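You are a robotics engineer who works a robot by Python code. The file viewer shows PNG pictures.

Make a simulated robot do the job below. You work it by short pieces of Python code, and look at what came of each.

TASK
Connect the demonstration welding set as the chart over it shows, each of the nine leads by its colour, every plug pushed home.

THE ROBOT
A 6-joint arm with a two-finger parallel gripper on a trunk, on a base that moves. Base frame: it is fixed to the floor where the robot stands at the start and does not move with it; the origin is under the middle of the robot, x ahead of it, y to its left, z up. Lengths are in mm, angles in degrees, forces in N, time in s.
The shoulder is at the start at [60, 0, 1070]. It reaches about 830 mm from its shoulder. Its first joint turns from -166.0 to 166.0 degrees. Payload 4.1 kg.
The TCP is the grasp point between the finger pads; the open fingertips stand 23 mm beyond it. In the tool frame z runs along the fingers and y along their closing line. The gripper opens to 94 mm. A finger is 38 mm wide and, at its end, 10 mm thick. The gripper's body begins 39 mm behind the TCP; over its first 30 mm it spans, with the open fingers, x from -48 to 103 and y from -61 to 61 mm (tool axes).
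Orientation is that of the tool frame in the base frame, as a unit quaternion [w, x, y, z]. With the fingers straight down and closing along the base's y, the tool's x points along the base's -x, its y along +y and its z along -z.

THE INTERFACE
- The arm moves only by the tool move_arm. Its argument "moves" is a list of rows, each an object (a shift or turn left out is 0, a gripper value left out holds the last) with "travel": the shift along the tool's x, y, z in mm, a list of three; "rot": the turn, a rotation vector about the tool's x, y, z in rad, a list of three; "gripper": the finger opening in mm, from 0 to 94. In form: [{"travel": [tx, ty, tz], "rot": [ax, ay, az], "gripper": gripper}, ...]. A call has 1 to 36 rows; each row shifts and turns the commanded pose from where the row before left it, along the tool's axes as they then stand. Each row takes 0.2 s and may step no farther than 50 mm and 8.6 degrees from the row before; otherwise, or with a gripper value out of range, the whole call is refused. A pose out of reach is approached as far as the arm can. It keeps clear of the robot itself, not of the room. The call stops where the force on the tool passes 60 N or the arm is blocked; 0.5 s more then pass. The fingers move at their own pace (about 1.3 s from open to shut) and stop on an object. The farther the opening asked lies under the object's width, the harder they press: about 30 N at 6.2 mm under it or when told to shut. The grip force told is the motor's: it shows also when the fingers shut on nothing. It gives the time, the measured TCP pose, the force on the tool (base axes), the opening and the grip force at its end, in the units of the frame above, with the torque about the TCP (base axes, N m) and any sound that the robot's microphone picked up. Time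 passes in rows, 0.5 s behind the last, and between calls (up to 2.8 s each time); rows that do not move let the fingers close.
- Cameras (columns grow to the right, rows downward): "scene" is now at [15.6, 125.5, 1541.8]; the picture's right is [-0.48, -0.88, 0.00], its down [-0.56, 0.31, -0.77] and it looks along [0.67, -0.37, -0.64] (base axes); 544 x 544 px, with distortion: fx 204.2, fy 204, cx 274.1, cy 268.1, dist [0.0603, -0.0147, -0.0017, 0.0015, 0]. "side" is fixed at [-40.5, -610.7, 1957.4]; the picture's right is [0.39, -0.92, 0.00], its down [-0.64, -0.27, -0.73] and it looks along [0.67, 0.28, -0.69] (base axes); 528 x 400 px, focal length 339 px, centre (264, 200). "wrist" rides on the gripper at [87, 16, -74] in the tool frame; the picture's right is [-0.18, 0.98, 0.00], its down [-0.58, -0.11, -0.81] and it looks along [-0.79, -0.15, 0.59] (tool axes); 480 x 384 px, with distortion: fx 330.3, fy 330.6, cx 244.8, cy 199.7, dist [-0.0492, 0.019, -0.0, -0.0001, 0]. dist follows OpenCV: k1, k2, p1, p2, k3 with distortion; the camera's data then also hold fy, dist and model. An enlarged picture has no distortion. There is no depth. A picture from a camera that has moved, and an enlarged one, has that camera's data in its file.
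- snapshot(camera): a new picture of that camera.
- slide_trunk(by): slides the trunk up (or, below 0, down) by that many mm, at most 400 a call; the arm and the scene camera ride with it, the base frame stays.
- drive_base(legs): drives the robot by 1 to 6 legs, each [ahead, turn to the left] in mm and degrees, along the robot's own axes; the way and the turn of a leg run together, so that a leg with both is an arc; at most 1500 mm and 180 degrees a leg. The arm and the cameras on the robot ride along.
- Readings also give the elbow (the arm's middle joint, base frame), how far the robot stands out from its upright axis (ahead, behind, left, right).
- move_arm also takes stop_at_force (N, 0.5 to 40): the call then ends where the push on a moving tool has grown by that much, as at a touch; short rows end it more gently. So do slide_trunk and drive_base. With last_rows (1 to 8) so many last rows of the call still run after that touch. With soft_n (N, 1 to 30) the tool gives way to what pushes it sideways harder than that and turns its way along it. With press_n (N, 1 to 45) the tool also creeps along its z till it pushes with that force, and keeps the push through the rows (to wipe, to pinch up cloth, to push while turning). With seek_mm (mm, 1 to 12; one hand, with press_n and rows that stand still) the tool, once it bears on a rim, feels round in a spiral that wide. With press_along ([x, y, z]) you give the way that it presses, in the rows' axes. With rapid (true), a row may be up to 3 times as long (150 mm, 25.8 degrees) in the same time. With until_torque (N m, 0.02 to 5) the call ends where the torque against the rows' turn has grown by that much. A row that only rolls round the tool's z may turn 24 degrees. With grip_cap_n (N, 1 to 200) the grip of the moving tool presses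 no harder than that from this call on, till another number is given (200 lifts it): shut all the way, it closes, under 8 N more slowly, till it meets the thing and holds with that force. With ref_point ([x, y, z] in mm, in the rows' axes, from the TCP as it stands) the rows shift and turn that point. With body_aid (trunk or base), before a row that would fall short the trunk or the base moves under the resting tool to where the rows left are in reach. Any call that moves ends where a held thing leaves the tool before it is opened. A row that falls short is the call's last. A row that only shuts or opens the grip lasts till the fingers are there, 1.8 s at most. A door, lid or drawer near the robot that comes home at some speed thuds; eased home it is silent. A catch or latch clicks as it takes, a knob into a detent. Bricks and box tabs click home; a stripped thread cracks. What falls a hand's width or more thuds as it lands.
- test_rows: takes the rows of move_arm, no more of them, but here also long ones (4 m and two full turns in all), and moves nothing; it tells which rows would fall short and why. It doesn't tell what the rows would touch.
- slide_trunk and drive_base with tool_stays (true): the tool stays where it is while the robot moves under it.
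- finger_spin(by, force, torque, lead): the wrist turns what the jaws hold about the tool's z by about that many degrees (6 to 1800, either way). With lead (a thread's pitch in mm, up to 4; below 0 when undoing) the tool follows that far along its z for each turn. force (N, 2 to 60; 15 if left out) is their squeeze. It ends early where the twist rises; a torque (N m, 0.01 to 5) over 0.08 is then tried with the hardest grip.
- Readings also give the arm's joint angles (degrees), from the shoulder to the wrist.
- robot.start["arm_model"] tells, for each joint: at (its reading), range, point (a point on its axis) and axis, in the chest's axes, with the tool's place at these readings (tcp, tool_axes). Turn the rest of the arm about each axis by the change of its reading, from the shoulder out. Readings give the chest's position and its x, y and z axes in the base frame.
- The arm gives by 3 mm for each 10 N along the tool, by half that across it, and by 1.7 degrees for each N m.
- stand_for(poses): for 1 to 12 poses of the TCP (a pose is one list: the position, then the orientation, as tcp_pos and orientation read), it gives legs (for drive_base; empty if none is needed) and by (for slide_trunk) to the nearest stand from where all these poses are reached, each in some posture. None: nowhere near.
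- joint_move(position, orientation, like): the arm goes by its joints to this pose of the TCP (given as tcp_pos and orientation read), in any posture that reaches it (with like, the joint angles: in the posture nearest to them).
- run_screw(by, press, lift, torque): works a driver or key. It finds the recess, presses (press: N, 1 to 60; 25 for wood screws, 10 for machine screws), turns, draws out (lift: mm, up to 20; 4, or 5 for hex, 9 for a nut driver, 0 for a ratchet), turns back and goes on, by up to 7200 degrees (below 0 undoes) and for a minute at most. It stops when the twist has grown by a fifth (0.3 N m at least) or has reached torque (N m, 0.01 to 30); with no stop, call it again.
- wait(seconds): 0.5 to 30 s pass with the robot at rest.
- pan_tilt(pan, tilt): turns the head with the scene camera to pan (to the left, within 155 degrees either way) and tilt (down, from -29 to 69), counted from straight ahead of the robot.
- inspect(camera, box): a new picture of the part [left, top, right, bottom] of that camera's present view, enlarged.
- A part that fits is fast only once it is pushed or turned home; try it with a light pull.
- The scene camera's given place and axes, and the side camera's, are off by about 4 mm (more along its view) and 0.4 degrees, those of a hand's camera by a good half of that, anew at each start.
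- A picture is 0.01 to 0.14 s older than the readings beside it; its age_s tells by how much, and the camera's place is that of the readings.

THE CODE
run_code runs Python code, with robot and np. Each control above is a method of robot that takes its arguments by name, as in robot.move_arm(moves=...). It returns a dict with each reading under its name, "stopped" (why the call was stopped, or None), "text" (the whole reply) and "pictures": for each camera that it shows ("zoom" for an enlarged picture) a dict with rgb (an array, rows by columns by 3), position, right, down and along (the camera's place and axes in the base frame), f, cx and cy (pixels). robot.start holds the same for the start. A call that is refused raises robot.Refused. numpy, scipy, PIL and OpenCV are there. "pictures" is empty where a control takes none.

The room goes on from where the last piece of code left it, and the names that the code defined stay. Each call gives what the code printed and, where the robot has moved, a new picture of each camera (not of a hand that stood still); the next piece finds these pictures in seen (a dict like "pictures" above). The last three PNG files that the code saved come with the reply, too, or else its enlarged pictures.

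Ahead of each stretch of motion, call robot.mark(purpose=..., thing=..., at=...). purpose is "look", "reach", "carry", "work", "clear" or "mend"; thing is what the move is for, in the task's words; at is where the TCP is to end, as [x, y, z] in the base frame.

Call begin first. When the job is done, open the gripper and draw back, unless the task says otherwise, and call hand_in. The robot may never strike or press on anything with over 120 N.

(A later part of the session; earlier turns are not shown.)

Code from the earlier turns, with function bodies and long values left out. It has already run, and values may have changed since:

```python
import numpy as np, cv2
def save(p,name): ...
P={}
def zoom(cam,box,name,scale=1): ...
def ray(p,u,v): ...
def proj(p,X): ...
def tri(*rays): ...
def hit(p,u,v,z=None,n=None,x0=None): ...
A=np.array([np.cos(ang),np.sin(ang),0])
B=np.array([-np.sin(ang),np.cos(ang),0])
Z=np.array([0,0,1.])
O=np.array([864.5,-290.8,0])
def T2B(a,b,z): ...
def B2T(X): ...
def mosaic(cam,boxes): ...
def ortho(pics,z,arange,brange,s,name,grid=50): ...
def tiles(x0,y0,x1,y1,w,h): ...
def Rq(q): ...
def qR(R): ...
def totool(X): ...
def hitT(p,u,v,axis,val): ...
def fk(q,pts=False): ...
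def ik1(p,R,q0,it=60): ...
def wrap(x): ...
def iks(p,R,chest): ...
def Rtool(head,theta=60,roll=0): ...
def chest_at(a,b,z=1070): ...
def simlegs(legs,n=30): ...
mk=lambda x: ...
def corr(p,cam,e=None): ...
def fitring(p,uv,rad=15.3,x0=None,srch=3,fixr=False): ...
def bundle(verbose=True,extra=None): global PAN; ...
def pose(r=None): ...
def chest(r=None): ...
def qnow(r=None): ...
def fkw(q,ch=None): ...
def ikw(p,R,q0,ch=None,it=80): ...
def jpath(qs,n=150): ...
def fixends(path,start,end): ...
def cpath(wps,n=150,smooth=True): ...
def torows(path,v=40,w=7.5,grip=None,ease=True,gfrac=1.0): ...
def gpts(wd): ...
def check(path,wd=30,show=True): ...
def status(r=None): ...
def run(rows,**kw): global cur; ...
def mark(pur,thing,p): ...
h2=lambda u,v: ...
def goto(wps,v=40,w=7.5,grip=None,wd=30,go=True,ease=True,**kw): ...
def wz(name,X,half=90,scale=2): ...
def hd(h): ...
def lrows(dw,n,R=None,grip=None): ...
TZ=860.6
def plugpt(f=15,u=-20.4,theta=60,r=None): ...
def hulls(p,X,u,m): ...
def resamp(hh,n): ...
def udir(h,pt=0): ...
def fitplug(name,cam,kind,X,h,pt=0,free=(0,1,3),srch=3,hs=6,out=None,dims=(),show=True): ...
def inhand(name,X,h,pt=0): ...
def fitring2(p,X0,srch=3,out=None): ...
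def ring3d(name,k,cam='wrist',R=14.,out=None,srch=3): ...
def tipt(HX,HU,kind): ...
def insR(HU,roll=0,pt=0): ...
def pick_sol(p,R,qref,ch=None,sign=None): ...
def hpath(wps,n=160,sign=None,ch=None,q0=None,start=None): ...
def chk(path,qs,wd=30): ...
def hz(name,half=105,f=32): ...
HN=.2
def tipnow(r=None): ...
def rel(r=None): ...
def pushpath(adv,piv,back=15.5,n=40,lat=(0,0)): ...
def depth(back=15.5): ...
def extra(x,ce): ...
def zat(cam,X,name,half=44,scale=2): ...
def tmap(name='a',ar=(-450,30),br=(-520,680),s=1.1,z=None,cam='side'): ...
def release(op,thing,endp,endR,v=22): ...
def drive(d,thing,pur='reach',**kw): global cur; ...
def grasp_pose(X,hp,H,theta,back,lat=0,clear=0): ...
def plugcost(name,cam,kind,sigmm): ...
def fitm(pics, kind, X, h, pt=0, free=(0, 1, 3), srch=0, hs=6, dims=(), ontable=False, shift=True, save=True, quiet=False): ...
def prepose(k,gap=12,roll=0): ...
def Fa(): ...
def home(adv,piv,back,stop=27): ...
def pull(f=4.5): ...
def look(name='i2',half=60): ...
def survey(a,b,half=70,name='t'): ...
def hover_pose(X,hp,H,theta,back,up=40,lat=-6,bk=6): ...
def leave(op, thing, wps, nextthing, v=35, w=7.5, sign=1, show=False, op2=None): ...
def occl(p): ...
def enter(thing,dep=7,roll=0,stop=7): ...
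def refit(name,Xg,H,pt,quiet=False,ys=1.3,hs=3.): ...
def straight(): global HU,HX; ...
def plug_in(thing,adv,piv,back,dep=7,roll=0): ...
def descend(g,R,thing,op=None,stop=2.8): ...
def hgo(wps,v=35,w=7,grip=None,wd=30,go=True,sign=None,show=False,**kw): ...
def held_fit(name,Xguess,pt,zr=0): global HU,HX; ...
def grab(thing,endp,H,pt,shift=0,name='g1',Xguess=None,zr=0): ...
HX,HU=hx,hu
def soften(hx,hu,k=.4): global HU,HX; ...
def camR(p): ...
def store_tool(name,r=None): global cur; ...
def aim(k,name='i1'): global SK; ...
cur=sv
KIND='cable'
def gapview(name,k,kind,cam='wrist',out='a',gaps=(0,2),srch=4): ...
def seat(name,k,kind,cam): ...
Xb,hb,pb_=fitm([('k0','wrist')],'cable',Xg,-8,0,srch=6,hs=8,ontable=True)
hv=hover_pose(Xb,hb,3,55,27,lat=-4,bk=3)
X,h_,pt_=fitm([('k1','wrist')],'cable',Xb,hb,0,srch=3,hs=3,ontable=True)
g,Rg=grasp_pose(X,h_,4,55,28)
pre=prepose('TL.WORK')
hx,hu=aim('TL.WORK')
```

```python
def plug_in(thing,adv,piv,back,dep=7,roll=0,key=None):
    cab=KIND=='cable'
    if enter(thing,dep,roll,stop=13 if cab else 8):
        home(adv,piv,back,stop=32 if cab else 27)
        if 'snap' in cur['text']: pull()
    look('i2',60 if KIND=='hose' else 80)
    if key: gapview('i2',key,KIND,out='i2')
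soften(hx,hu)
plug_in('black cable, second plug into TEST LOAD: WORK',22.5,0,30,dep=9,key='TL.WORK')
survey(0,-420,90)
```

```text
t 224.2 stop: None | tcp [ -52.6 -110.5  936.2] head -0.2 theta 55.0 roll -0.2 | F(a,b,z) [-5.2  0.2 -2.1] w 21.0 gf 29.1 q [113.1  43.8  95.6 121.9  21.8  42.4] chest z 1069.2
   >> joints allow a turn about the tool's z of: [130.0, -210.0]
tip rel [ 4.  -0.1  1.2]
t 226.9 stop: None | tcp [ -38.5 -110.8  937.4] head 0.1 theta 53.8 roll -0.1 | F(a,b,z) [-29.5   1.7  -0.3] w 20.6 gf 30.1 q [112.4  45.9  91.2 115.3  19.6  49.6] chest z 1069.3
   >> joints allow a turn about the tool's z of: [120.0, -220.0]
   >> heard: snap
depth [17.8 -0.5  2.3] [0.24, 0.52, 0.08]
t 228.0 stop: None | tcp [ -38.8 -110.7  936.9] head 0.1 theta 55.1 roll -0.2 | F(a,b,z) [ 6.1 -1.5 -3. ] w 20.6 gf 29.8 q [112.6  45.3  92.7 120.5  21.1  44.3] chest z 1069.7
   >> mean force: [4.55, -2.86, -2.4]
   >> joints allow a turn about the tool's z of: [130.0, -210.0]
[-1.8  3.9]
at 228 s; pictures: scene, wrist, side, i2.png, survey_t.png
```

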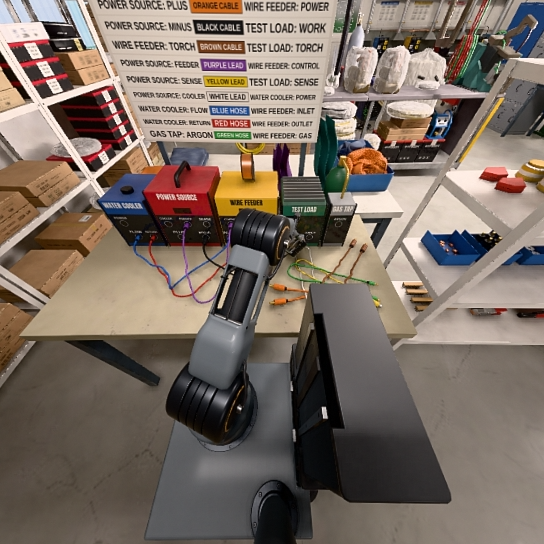

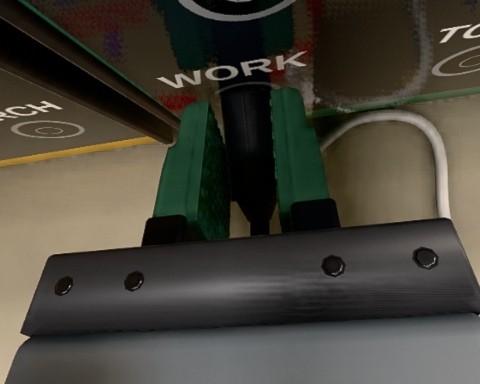

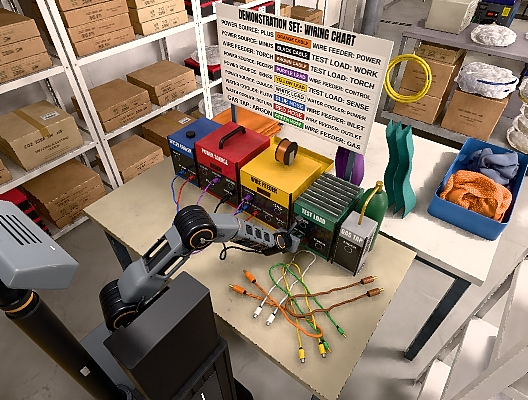

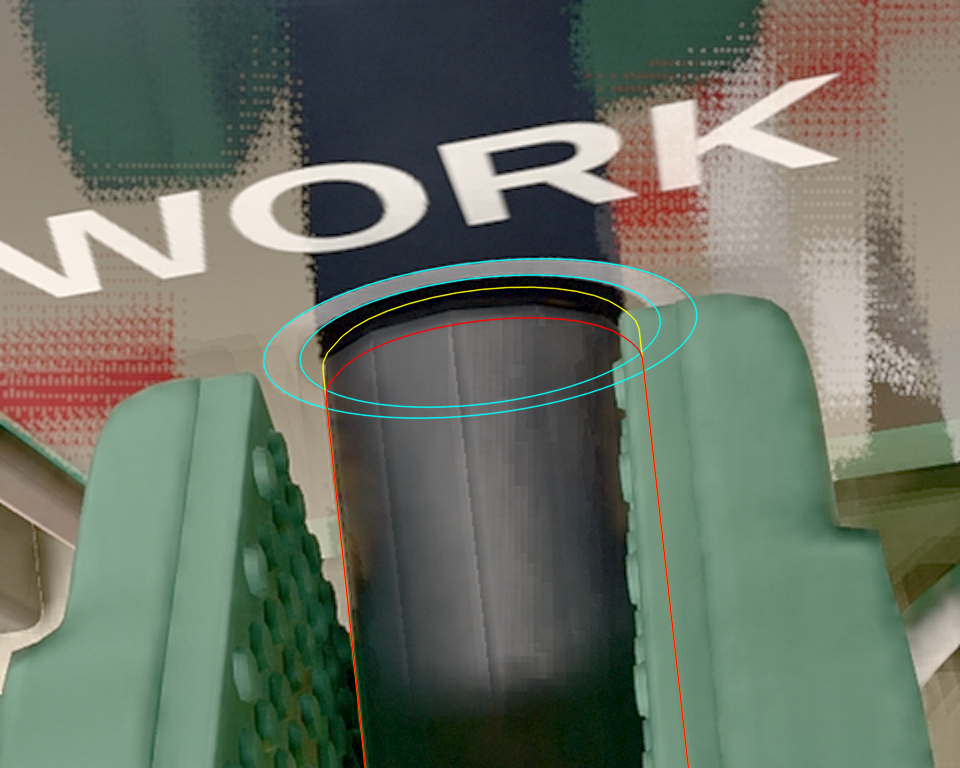

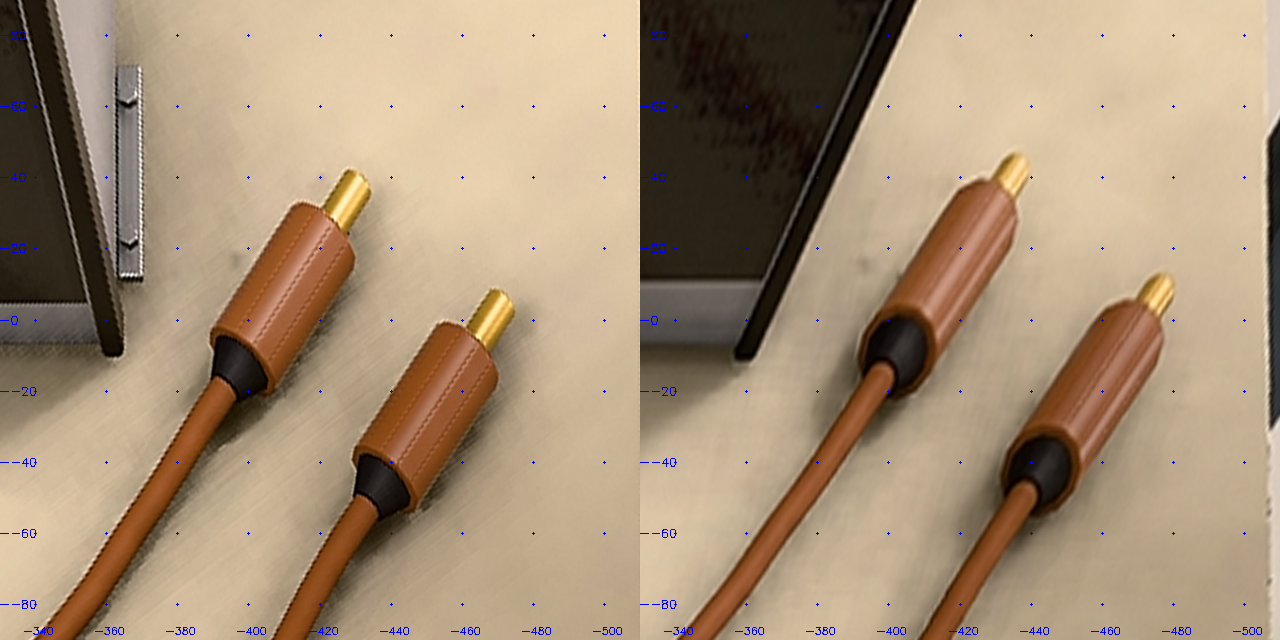

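```python
Xb,hb,pb_=fitm([('t1','side'),('t2','scene')],'cable',T2B(22,-422,TZ+11),-32,0,free=(0,1,3,4),srch=3,hs=3,ontable=True)
for bb in(-110,-150):
    ch=chest_at(-647,bb)
    print(bb,'B1',iks(*grasp_pose(Xb,hb,-16,58,26,-2),ch));print('   WF.TORCH',iks(T2B(-60,-17,937),Rtool(0,58),ch),'TL.TORCH',iks(T2B(-60,-199,937),Rtool(0,58),ch))
    print('   B2',iks(T2B(-45,-445,889),Rtool(-16,58),ch))
zoom('side',[300,300,450,400],'c',2)
```

```text
t1 barrel front [  20.6 -421.5  871.6] head -32.5 pitch -1.0 score 9.87 {} [ 0.9 -0.6]
-110 B1 [array([122.7,  65.6,  63.4, 112.2,  15.3,  58.1]), array([ 122.7,   65.6,   63.4,  -67.8,  -15.3, -121.9])]
   WF.TORCH [] TL.TORCH [array([108.8,  41.2, 102.5, 140.6,  25.6,  26.3]), array([ 108.8,   41.2,  102.5,  -39.4,  -25.6, -153.7])]
   B2 [array([127.7,  64.5,  65.6, 108. ,  19.3,  59.1]), array([ 127.7,   64.5,   65.6,  -72. ,  -19.3, -120.9])]
-150 B1 [array([119.3,  61.8,  71.2, 132.1,  15.2,  39.8]), array([ 119.3,   61.8,   71.2,  -47.9,  -15.2, -140.2])]
   WF.TORCH [array([  80.5,   39. ,  107. , -160.6,   24.9,  -12.6]), array([ 80.5,  39. , 107. ,  19.4, -24.9, 167.4])] TL.TORCH [array([104. ,  39.9, 105.3, 151.1,  25.2,  19. ]), array([ 104. ,   39.9,  105.3,  -28.9,  -25.2, -161. ])]
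   B2 [array([124.4,  60.3,  74.2, 124.8,  19.1,  43.7]), array([ 124.4,   60.3,   74.2,  -55.2,  -19.1, -136.3])]
at 228 s; pictures: fit_t1.png, c.png
```

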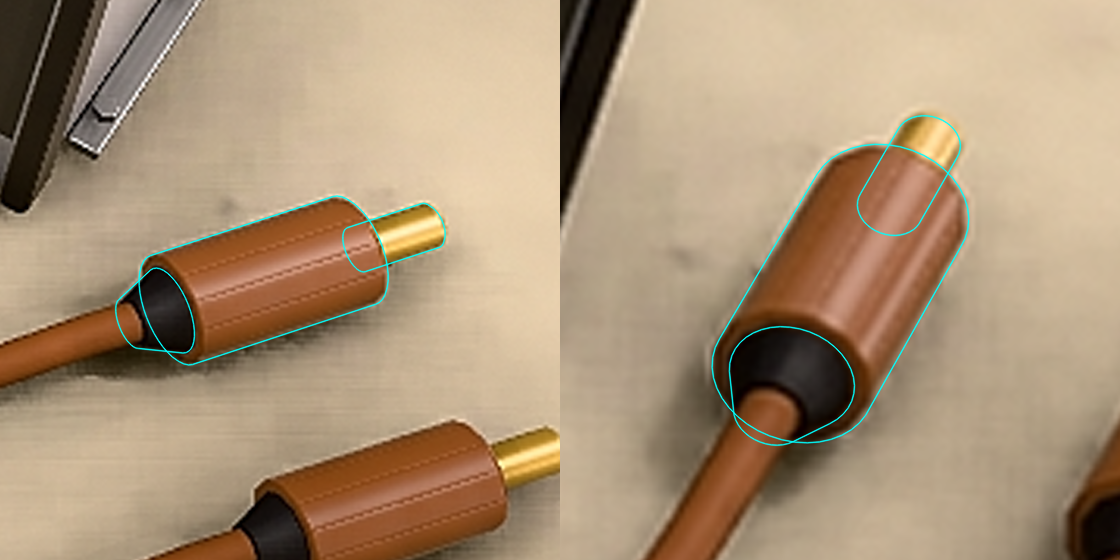

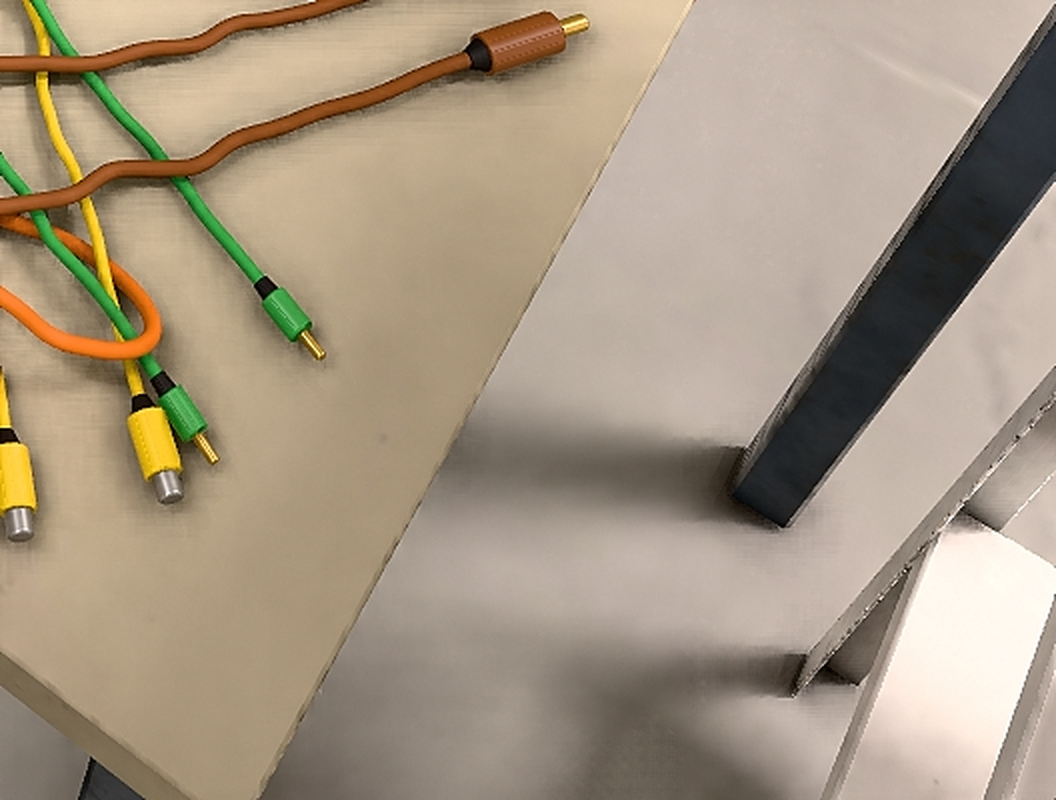

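```python
import inspect as _i
_=tmap()
```

```text
at 228 s; pictures: a.png
```

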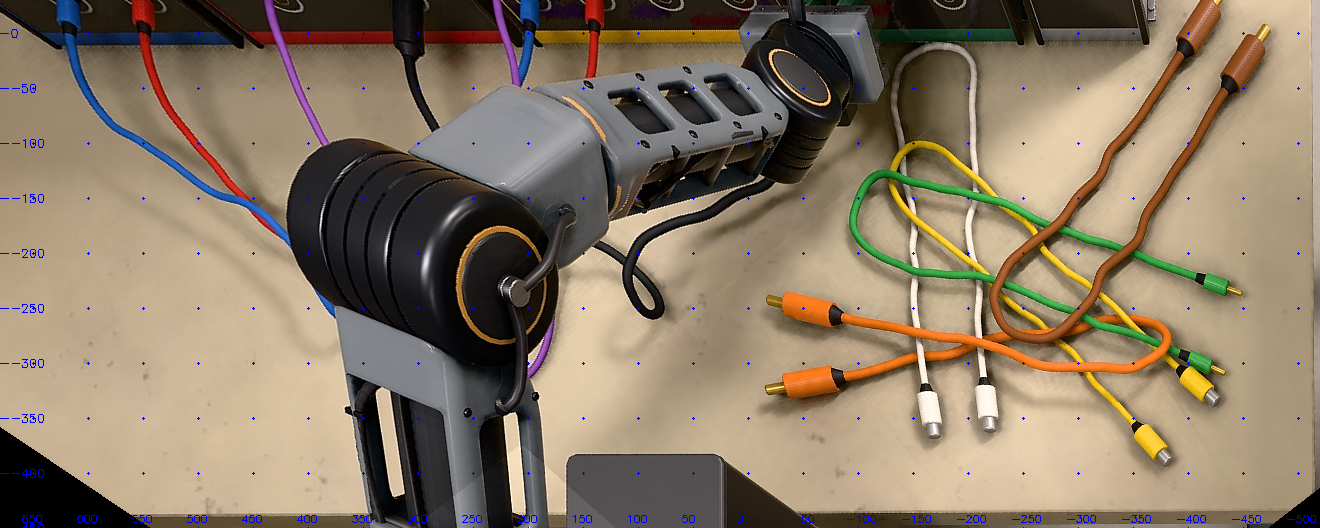

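```python
print(B2T(pose()[0]),qnow())
release(36,'black cable, second plug',T2B(-75,-135,1005),Rtool(-3,56))
drive(-170,'brown cable, first plug')
hv=hover_pose(Xb,hb,-16,58,26,lat=-2)
print(B2T(hv[0]))
hgo([(T2B(-62,-370,975),None),hv],sign=1,wd=36,go=False,show=True)
```

```text
[ -36.7 -110.4  935.4] [112.6  45.3  92.7 120.5  21.1  44.3]
t 230.6 stop: None | tcp [ -81.4 -135.9 1006. ] head -2.9 theta 55.7 roll 0.3 | F(a,b,z) [-0.5  0.2 -0.4] w 35.8 gf 0.0 q [116.6  33.  100.7 109.4  20.6  55.8] chest z 1069.3
   >> joints allow a turn about the tool's z of: [120.0, -230.0]
t 232.3 stop: None | tcp [ -79.5 -307.7 1004.9] head -2.9 theta 55.7 roll 0.3 | F(a,b,z) [0.6 0.1 0. ] w 35.8 gf 0.1 q [116.6  33.1 100.7 109.5  20.5  55.7] chest z 1070.0
base [-645.8 -152.6 1070. ] [200.8, -269.4, 75.0]
[ -17.  -405.1  928.3]
panel gap f/b, table gap f/b [ 4.1 16.8 39.4 54.6] limit margin 37.3 j1 max 120 end q [119.5  55.6  75.6 126.7  14.   45.3]
[[ -79.5 -307.7 1004.9   55.7  116.6   33.1  100.7  109.6   20.6   55.6]
 [ -75.6 -322.2  999.9   56.   117.4   34.9   98.8  111.3   19.9   54.6]
 [ -71.8 -335.8  994.3   56.1  118.2   36.6   96.9  113.    19.3   53.6]
 [ -68.2 -348.6  988.1   56.3  118.8   38.5   95.   114.7   18.6   52.5]
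 [ -64.8 -360.5  981.3   56.3  119.4   40.3   93.1  116.5   17.9   51.5]
 [ -61.6 -371.2  974.1   56.4  119.9   42.1   91.3  118.2   17.3   50.5]
 [ -56.5 -380.6  966.3   56.4  120.1   44.2   89.1  119.9   16.6   49.4]
 [ -48.7 -388.6  957.6   56.7  120.2   46.7   86.2  121.6   16.    48.4]
 [ -38.9 -395.4  948.2   57.   120.1   49.5   82.9  123.4   15.3   47.3]
 [ -27.8 -400.9  938.2   57.5  119.8   52.6   79.3  125.1   14.6   46.3]]
7 rows ok
at 232 s; pictures: scene, wrist, side
```

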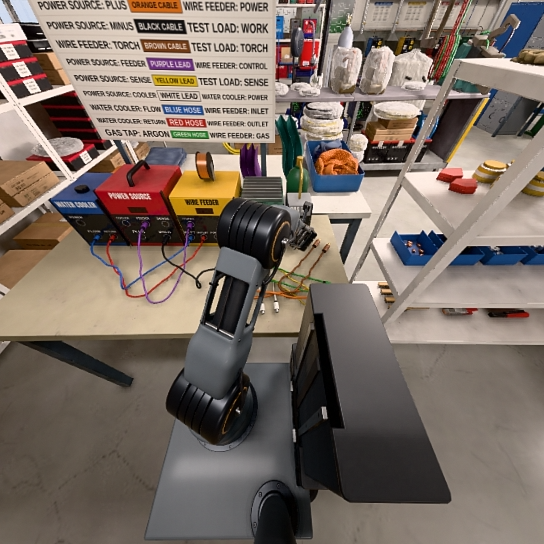

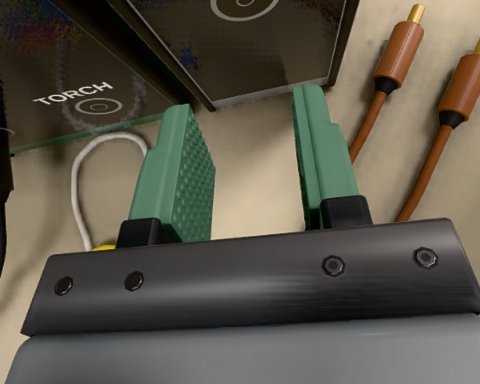

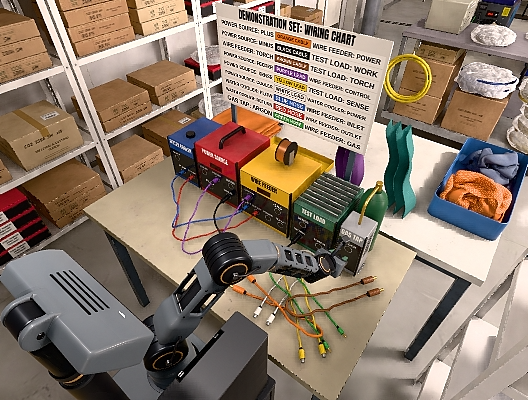

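```python
wz('k0',Xb-hd(hb)*12,100)
X,h_,pt_=fitm([('k0','wrist')],KIND,Xb,hb,0,srch=3,hs=3,ontable=True)
s=robot.snapshot(camera='wrist')['pictures']['wrist']
p=zoom('wrist',[280,0,480,160],'z',4)
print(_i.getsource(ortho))
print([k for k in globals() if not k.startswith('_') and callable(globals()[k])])
```

```text
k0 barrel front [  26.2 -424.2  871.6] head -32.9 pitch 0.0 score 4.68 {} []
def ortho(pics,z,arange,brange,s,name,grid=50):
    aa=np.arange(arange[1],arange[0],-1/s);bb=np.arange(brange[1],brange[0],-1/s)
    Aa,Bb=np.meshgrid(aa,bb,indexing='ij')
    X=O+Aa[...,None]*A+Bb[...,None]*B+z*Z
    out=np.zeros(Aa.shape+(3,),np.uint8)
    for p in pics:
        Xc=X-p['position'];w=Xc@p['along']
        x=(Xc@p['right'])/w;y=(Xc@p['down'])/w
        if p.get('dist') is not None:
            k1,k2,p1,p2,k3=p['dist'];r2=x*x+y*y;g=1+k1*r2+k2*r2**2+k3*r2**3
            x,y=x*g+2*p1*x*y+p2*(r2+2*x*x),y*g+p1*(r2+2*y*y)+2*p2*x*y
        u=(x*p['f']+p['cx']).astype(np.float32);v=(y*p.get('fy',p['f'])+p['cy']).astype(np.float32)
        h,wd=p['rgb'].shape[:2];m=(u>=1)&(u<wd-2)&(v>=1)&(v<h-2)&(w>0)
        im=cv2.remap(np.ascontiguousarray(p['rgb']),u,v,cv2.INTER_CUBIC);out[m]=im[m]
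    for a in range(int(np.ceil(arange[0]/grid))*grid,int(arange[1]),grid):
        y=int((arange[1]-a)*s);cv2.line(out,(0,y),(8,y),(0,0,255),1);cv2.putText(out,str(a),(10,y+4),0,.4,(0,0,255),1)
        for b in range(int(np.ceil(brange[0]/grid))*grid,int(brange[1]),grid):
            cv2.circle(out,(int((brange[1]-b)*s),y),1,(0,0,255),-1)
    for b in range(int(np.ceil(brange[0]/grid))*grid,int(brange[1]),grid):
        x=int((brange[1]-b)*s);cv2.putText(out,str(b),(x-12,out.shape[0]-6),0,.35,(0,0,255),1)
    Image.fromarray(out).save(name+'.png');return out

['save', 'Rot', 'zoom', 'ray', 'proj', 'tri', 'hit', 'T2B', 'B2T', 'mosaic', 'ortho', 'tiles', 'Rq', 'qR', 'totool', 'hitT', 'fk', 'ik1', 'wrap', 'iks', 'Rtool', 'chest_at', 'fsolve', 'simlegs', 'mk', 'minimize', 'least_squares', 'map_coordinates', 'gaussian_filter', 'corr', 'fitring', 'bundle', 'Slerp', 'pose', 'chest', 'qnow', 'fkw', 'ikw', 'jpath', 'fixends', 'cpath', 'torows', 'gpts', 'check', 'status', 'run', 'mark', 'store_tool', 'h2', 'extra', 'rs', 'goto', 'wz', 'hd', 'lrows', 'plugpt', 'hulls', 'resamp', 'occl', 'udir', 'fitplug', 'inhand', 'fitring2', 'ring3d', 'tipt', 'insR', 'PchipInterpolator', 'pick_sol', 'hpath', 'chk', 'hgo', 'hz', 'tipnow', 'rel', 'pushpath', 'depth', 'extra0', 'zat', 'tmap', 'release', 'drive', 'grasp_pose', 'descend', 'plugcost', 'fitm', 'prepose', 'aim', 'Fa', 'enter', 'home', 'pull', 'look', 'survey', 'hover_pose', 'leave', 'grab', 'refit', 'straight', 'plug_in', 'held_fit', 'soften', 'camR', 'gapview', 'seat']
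at 232 s; pictures: fit_k0.png, z.png
```

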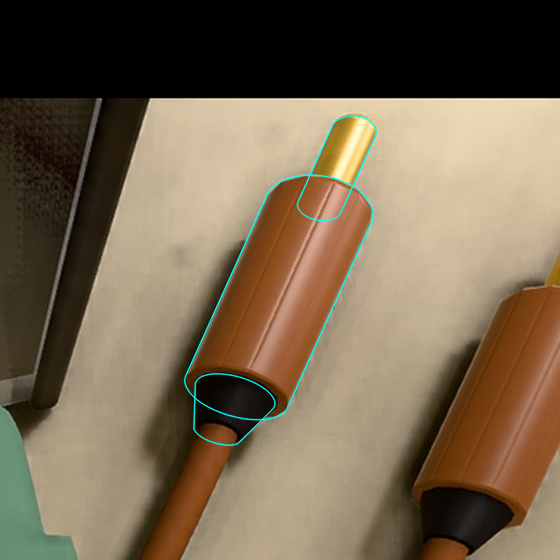

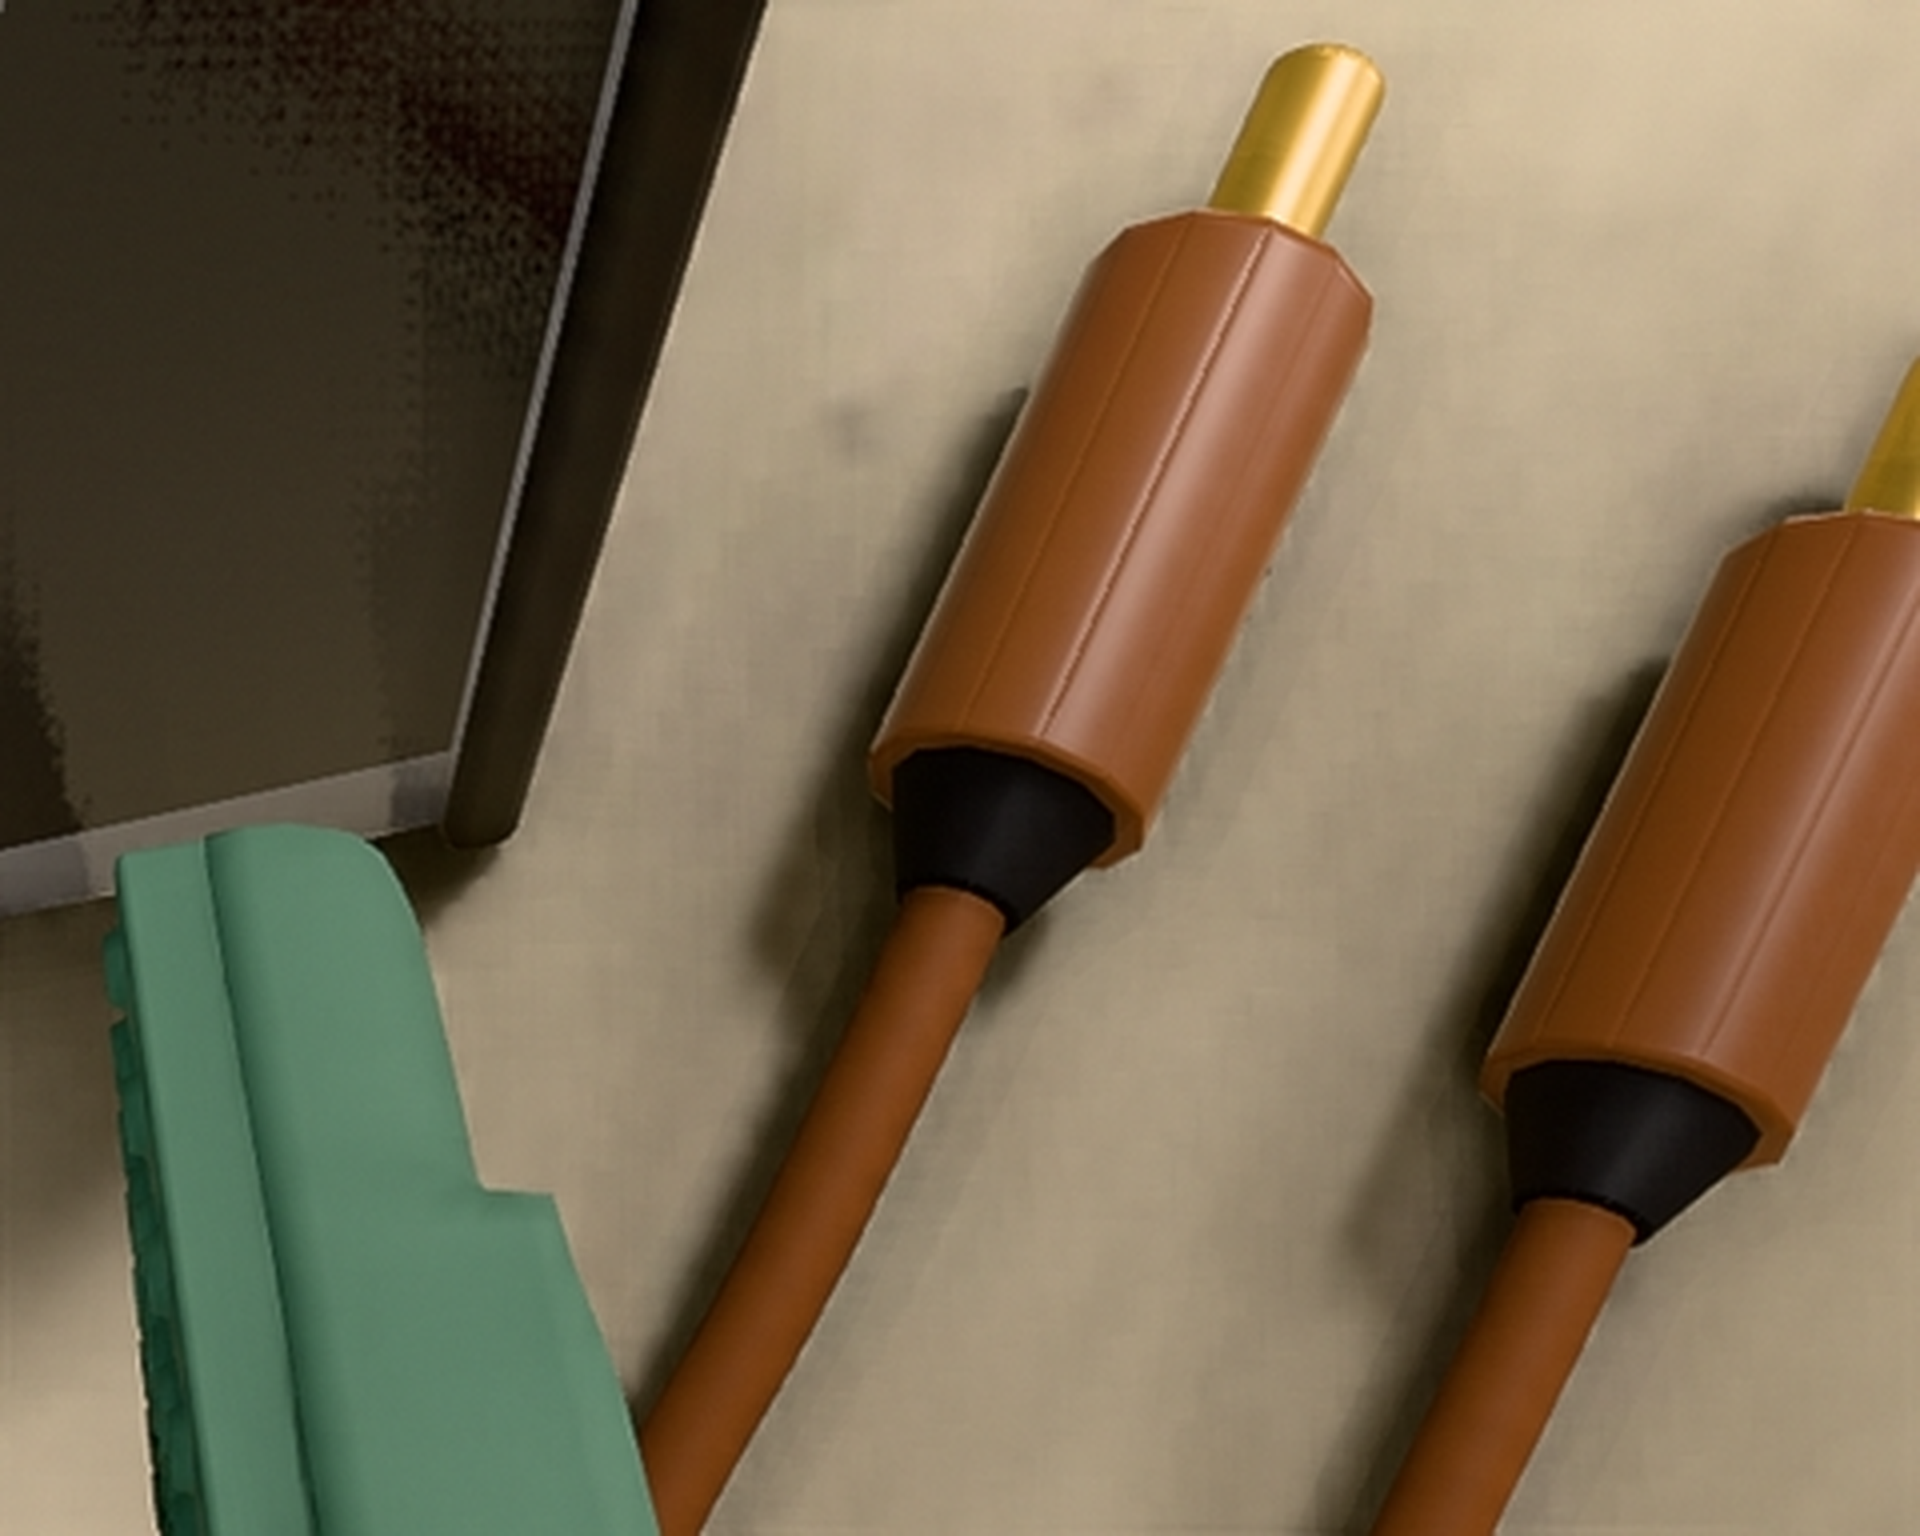

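```python
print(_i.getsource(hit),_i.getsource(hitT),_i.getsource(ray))
pz=corr(P['z'],'wrist');print(pz['rgb'].shape)
k=pz['rgb'].shape[1]/1920
for u,v in((490,847),(517,830),(445,835)):
    print(B2T(hit(pz,u*k,v*k,TZ)))
```

```text
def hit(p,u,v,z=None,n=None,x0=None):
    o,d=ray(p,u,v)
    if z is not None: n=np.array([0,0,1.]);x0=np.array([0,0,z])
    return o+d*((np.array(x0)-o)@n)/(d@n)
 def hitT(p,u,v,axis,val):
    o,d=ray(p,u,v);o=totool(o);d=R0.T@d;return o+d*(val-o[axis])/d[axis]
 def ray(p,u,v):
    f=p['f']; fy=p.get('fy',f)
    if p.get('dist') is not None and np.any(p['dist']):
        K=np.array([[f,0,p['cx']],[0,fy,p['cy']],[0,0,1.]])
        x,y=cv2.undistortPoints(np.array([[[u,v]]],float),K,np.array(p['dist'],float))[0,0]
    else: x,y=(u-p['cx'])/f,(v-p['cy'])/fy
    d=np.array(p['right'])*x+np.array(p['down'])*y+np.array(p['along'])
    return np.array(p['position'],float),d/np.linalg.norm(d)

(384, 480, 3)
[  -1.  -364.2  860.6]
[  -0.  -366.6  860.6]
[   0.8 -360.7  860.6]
at 232 s; pictures: none, as the robot has not moved
```

```python
def gdense(wd):
    o=wd/2;pts=[]
    for x in np.linspace(-19,19,7):
        for s in(-1,1):
            for z in np.linspace(-38,23,10):
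                pts+= [(x,s*o,z),(x,s*(o+(10 if z>8 else 14)),z)]
    for x in np.linspace(-28,28,7):
        for y in np.linspace(-46,46,9):
            for z in np.linspace(-85,-39,4): pts.append((x,y,z))
    pts+=[tuple(q) for q in gpts(wd)[1]]
    return np.array(pts,float)
def boxgap(path,wd,a0=-5,b0=-367):
    g=gdense(wd);m=1e9
    for p,R in path:
        X=p+g@R.T;a=(X-O)@A;b=(X-O)@B
        m=min(m,np.hypot(np.maximum(a0-a,0),np.maximum(b0-b,0)).min())
    return m
Xb,hb=X,h_
hv=hover_pose(Xb,hb,-18,58,26,lat=-3)
wps=[(T2B(-62,-372,975),None),hv]
path,qs=hpath(wps,sign=1);print(boxgap(path,36),qs[-1],boxgap([grasp_pose(Xb,hb,-18,58,26,-2)],36))
if boxgap(path,36)>6:
    mark('reach','brown cable, first plug',hv[0]);run(torows(path,30,6))
    wz('k1',Xb-hd(hb)*12,100)
    X,h_,pt_=fitm([('k1','wrist')],KIND,Xb,hb,0,srch=3,hs=3,ontable=True)
```

```text
8.282704302256205 [119.   56.4  73.8 130.6  11.9  43. ] 3.588676239778275
t 234.6 stop: None | tcp [ -13.9 -408.1  927.8] head -18.2 theta 57.8 roll 0.0 | F(a,b,z) [ 0.8 -0.2 -0.4] w 35.8 gf 0.1 q [119.1  56.4  74.2 131.1  12.1  42.6] chest z 1070.0
   >> joints allow a turn about the tool's z of: [130.0, -210.0]
k1 barrel front [  24.3 -424.   871.6] head -33.3 pitch 0.0 score 3.63 {} []
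at 235 s; pictures: scene, wrist, side, fit_k1.png
```

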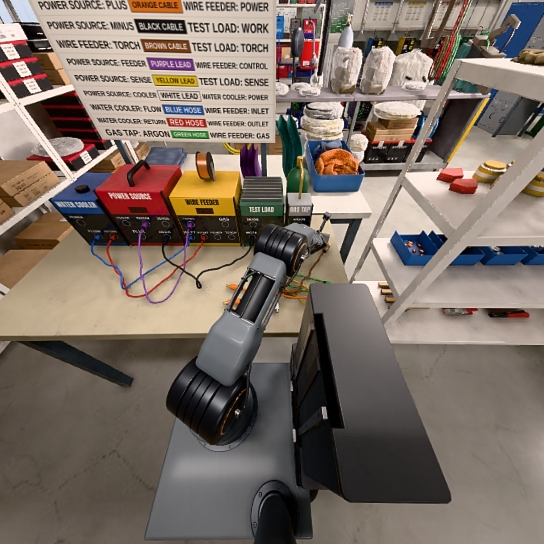

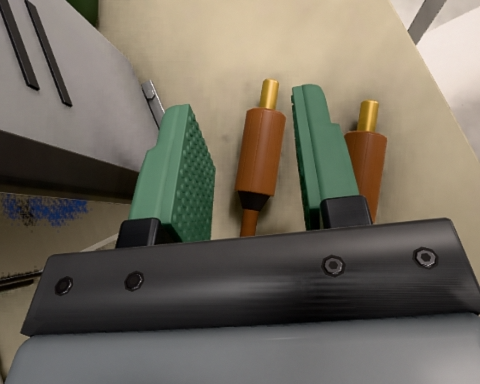

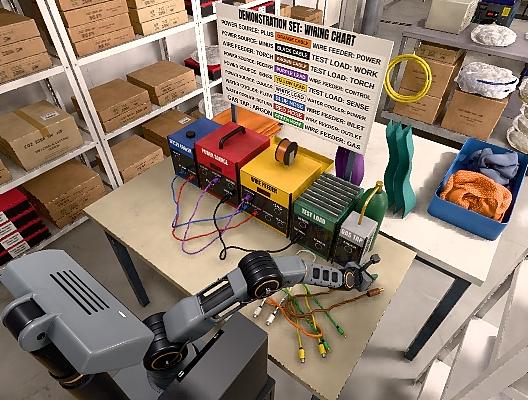

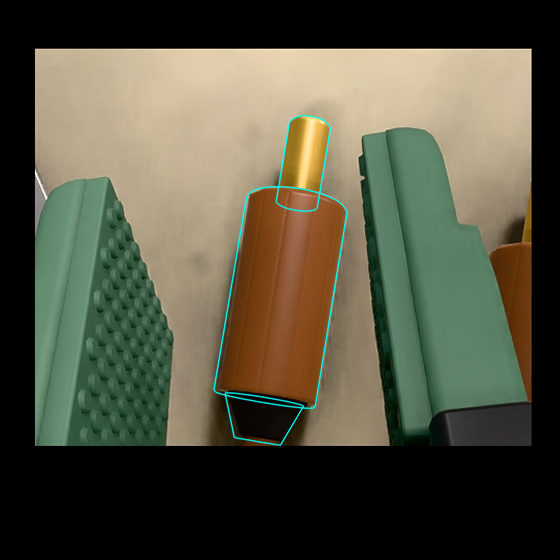

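```python
g,Rg=grasp_pose(X,h_,-17,58,27,-2);print(boxgap([(g,Rg)],36))
pre_guess=T2B(-60,-16.5,937)
if descend(g,Rg,'brown cable, first plug'):
    grab('brown cable, first plug',pre_guess,-17,0,Xguess=X)
```

```text
7.166077406202234
t 237.8 stop: stopped in row 13: the force on the tool changed by as much as was asked; the commanded pose now lies on the row's line, as far along as the tool got | tcp [  -8.6 -408.4  887.9] head -16.9 theta 57.9 roll -0.1 | F(a,b,z) [-0.2 -0.6  0.3] w 35.8 gf 0.1 q [119.2  62.   70.8 134.5  14.4  38. ] chest z 1070.0
   >> joints allow a turn about the tool's z of: [130.0, -210.0]
   >> stopped in row 13: the force on the tool changed by as much as was asked; the commanded pose now lies on the row's line, as far along as the tool got
above aim by -0.4
t 238.9 stop: None | tcp [  -9.1 -409.2  888.4] head -16.9 theta 57.9 roll -0.1 | F(a,b,z) [0.2 0.8 0.3] w 21.0 gf 29.8 q [119.3  62.   70.6 134.1  14.3  38.4] chest z 1069.9
   >> mean force: [0.16, 0.1, 0.24]
   >> joints allow a turn about the tool's z of: [130.0, -210.0]
g1 [4.91, 0.42, 39.35] [0.531, -0.003, 0.848] corner ahead of barrel -6.4 score 3.49
at 239 s; pictures: scene, wrist, side, g1.png
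```

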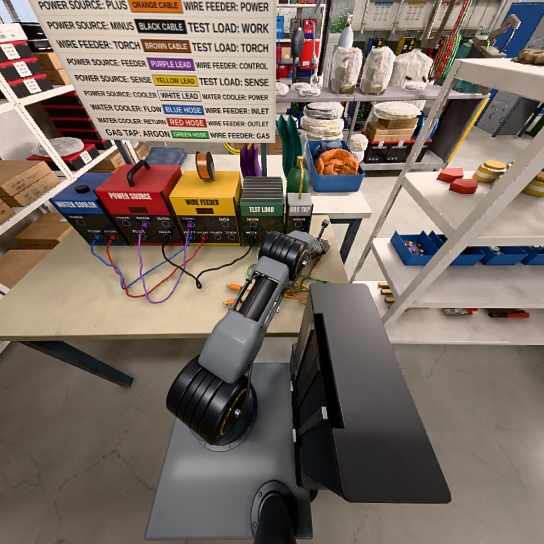

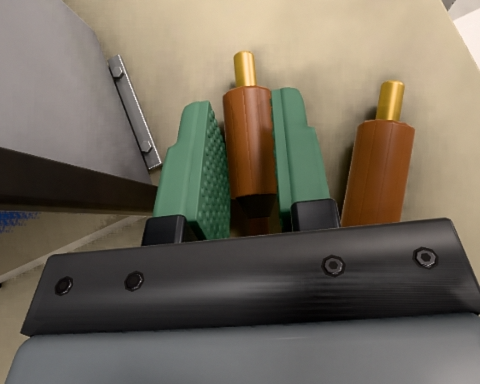

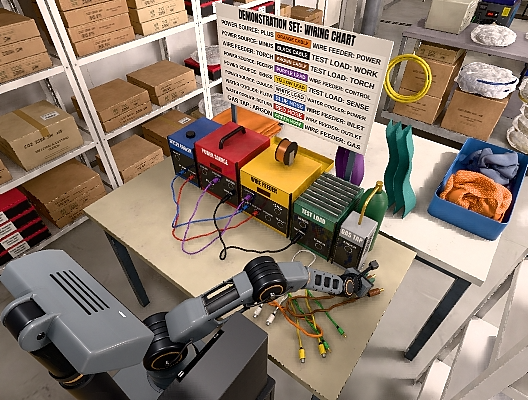

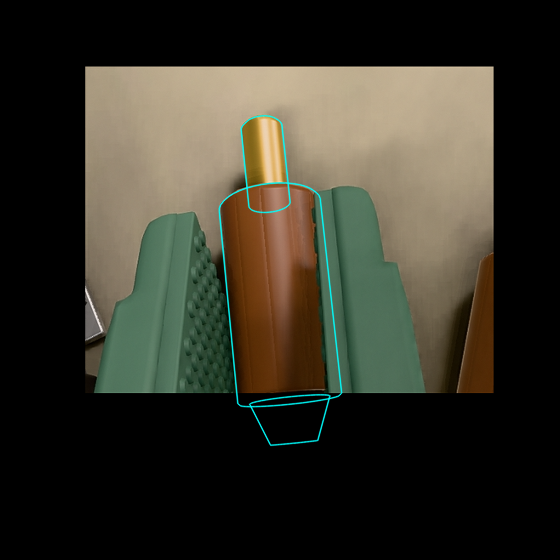

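```python
straight();p,R=pose()
for roll in(-5,-8,-12):
    pre=prepose('WF.TORCH',roll=roll);print(roll,iks(*pre,chest()))
pre=prepose('WF.TORCH',roll=-8)
wps=[(T2B(-30,-402,925),R),(T2B(-80,-380,960),None),(T2B(-95,-270,990),None),(T2B(-95,-110,995),None),(T2B(-88,-30,965),None),pre]
path,qs=hpath(wps,sign=1);print(boxgap(path,21))
tips=np.array([B2T(p_+R_@tipt(HX,HU,KIND)) for p_,R_ in path]);print(tips[::10])
hgo(wps,v=26,w=6,wd=21,sign=1,go=False,show=True)
```

```text
-5 [array([  79. ,   38. ,  109.5, -152.9,   27.4,  -22.7]), array([ 79. ,  38. , 109.5,  27.1, -27.4, 157.3])]
-8 [array([  78.2,   38.2,  109.2, -148.5,   28.2,  -28.7]), array([ 78.2,  38.2, 109.2,  31.5, -28.2, 151.3])]
-12 [array([  77.2,   38.6,  108.8, -143.1,   29.6,  -36.3]), array([ 77.2,  38.6, 108.8,  36.9, -29.6, 143.7])]
6.046462900217152
[[  44.5 -426.   872.5]
 [  28.4 -420.5  900.3]
 [   4.2 -413.6  920.3]
 [ -24.4 -403.3  935.5]
 [ -32.7 -381.1  946.5]
 [ -37.3 -349.7  955.9]
 [ -41.4 -314.2  962.6]
 [ -45.  -279.5  965.3]
 [ -47.7 -246.6  965.3]
 [ -49.  -213.3  965.3]
 [ -49.1 -180.3  965.4]
 [ -48.2 -148.2  965.8]
 [ -46.4 -117.3  966.9]
 [ -44.9  -84.3  963.4]
 [ -41.7  -52.   952.8]
 [ -32.7  -30.   939.6]]
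panel gap f/b, table gap f/b [36.4  6.1  0.3 15.5] limit margin 20.7 j1 max 120 end q [ 78.2  38.2 109.2  31.5 -28.2 151.3]
[[  -7.  -410.   889.3   58.   119.2   62.2   70.2  133.5   14.    39.1]
 [ -35.5 -400.3  930.    57.7  119.8   52.3   81.5  135.7   15.1   36.6]
 [ -78.1 -383.7  957.6   54.9  120.3   42.2   93.8  134.2   14.5   38.2]
 [ -86.9 -342.7  975.5   53.   117.3   36.4   99.7  130.4   13.    42.3]
 [ -93.1 -289.6  987.9   50.4  112.5   31.2  104.8  124.2   10.4   49.2]
 [ -97.1 -238.9  991.7   47.3  107.2   28.1  107.8  115.4    6.8   58.8]
 [ -97.7 -187.4  993.7   45.   100.8   26.2  109.4  104.     2.1   71.3]
 [ -96.1 -136.1  994.8   44.5   93.7   25.4  110.2   89.8   -3.7   86.9]
 [ -94.5  -85.1  991.7   47.    86.3   26.   111.1   72.8  -10.8  105.6]
 [ -90.6  -36.5  970.5   51.8   79.8   30.1  111.5   52.9  -19.2  127.6]]
22 rows ok
at 239 s; pictures: scene, wrist, side
```

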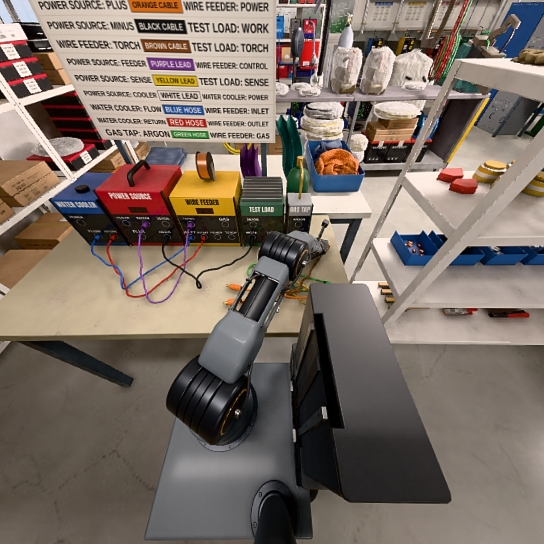

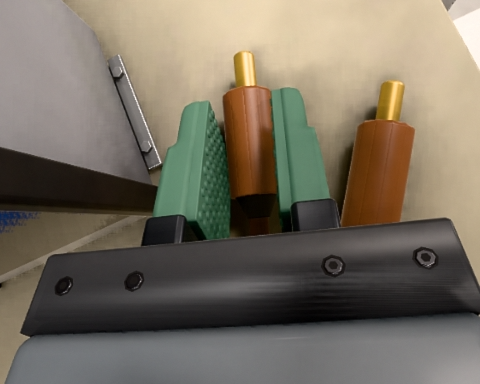

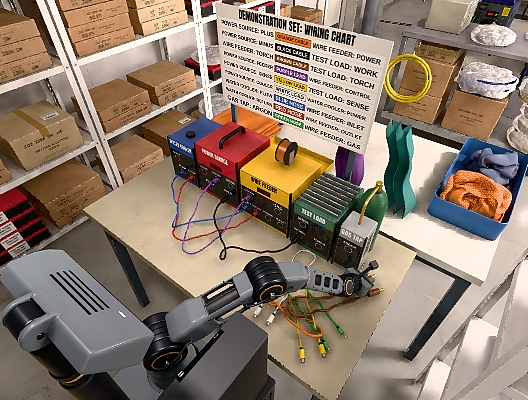

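```python
pre=prepose('WF.TORCH',roll=-5)
wps=[(T2B(-28,-405,925),R),(T2B(-80,-382,960),None),(T2B(-95,-270,990),None),(T2B(-95,-110,1000),None),(T2B(-88,-30,965),None),pre]
mark('carry','brown cable, first plug',pre[0])
hgo(wps,v=26,w=6,wd=21,sign=1)
hx,hu=aim('WF.TORCH')
```

```text
panel gap f/b, table gap f/b [36.4  6.1  0.3 15.5] limit margin 14.7 j1 max 121 end q [ 79.   38.  109.5  27.1 -27.4 157.3]
t 242.7 stop: None | tcp [ -98.3 -157.4  999.1] head -4.3 theta 44.7 roll -2.9 | F(a,b,z) [ 0.5 -0.2 -0.9] w 21.0 gf 30.0 q [ 97.   24.7 110.5 114.1  -0.3  62.1] chest z 1069.9
   >> out of reach, approached as far as the arm can: row 15 (row 15: joint 4 at its end (1 is at the shoulder); short by 19.0 mm and 2.0 degrees)
   >> joints allow a turn about the tool's z of: [160.0, -360.0]
i1 WF.TORCH on plane [ -6.3 -21.5 913.9] r 13.40 hw 1.00 score 0 by size [ -4.2 -17.7 908.6]
i1 [5.0, 0.33, 39.46] [0.531, -0.011, 0.847] corner ahead of barrel -6.5 score 3.47
tip moved in hand [ 0.1 -0.2  0.1] tip rel [ -43.2 -141.    57.1]
at 243 s; pictures: scene, wrist, side, i1.png
```

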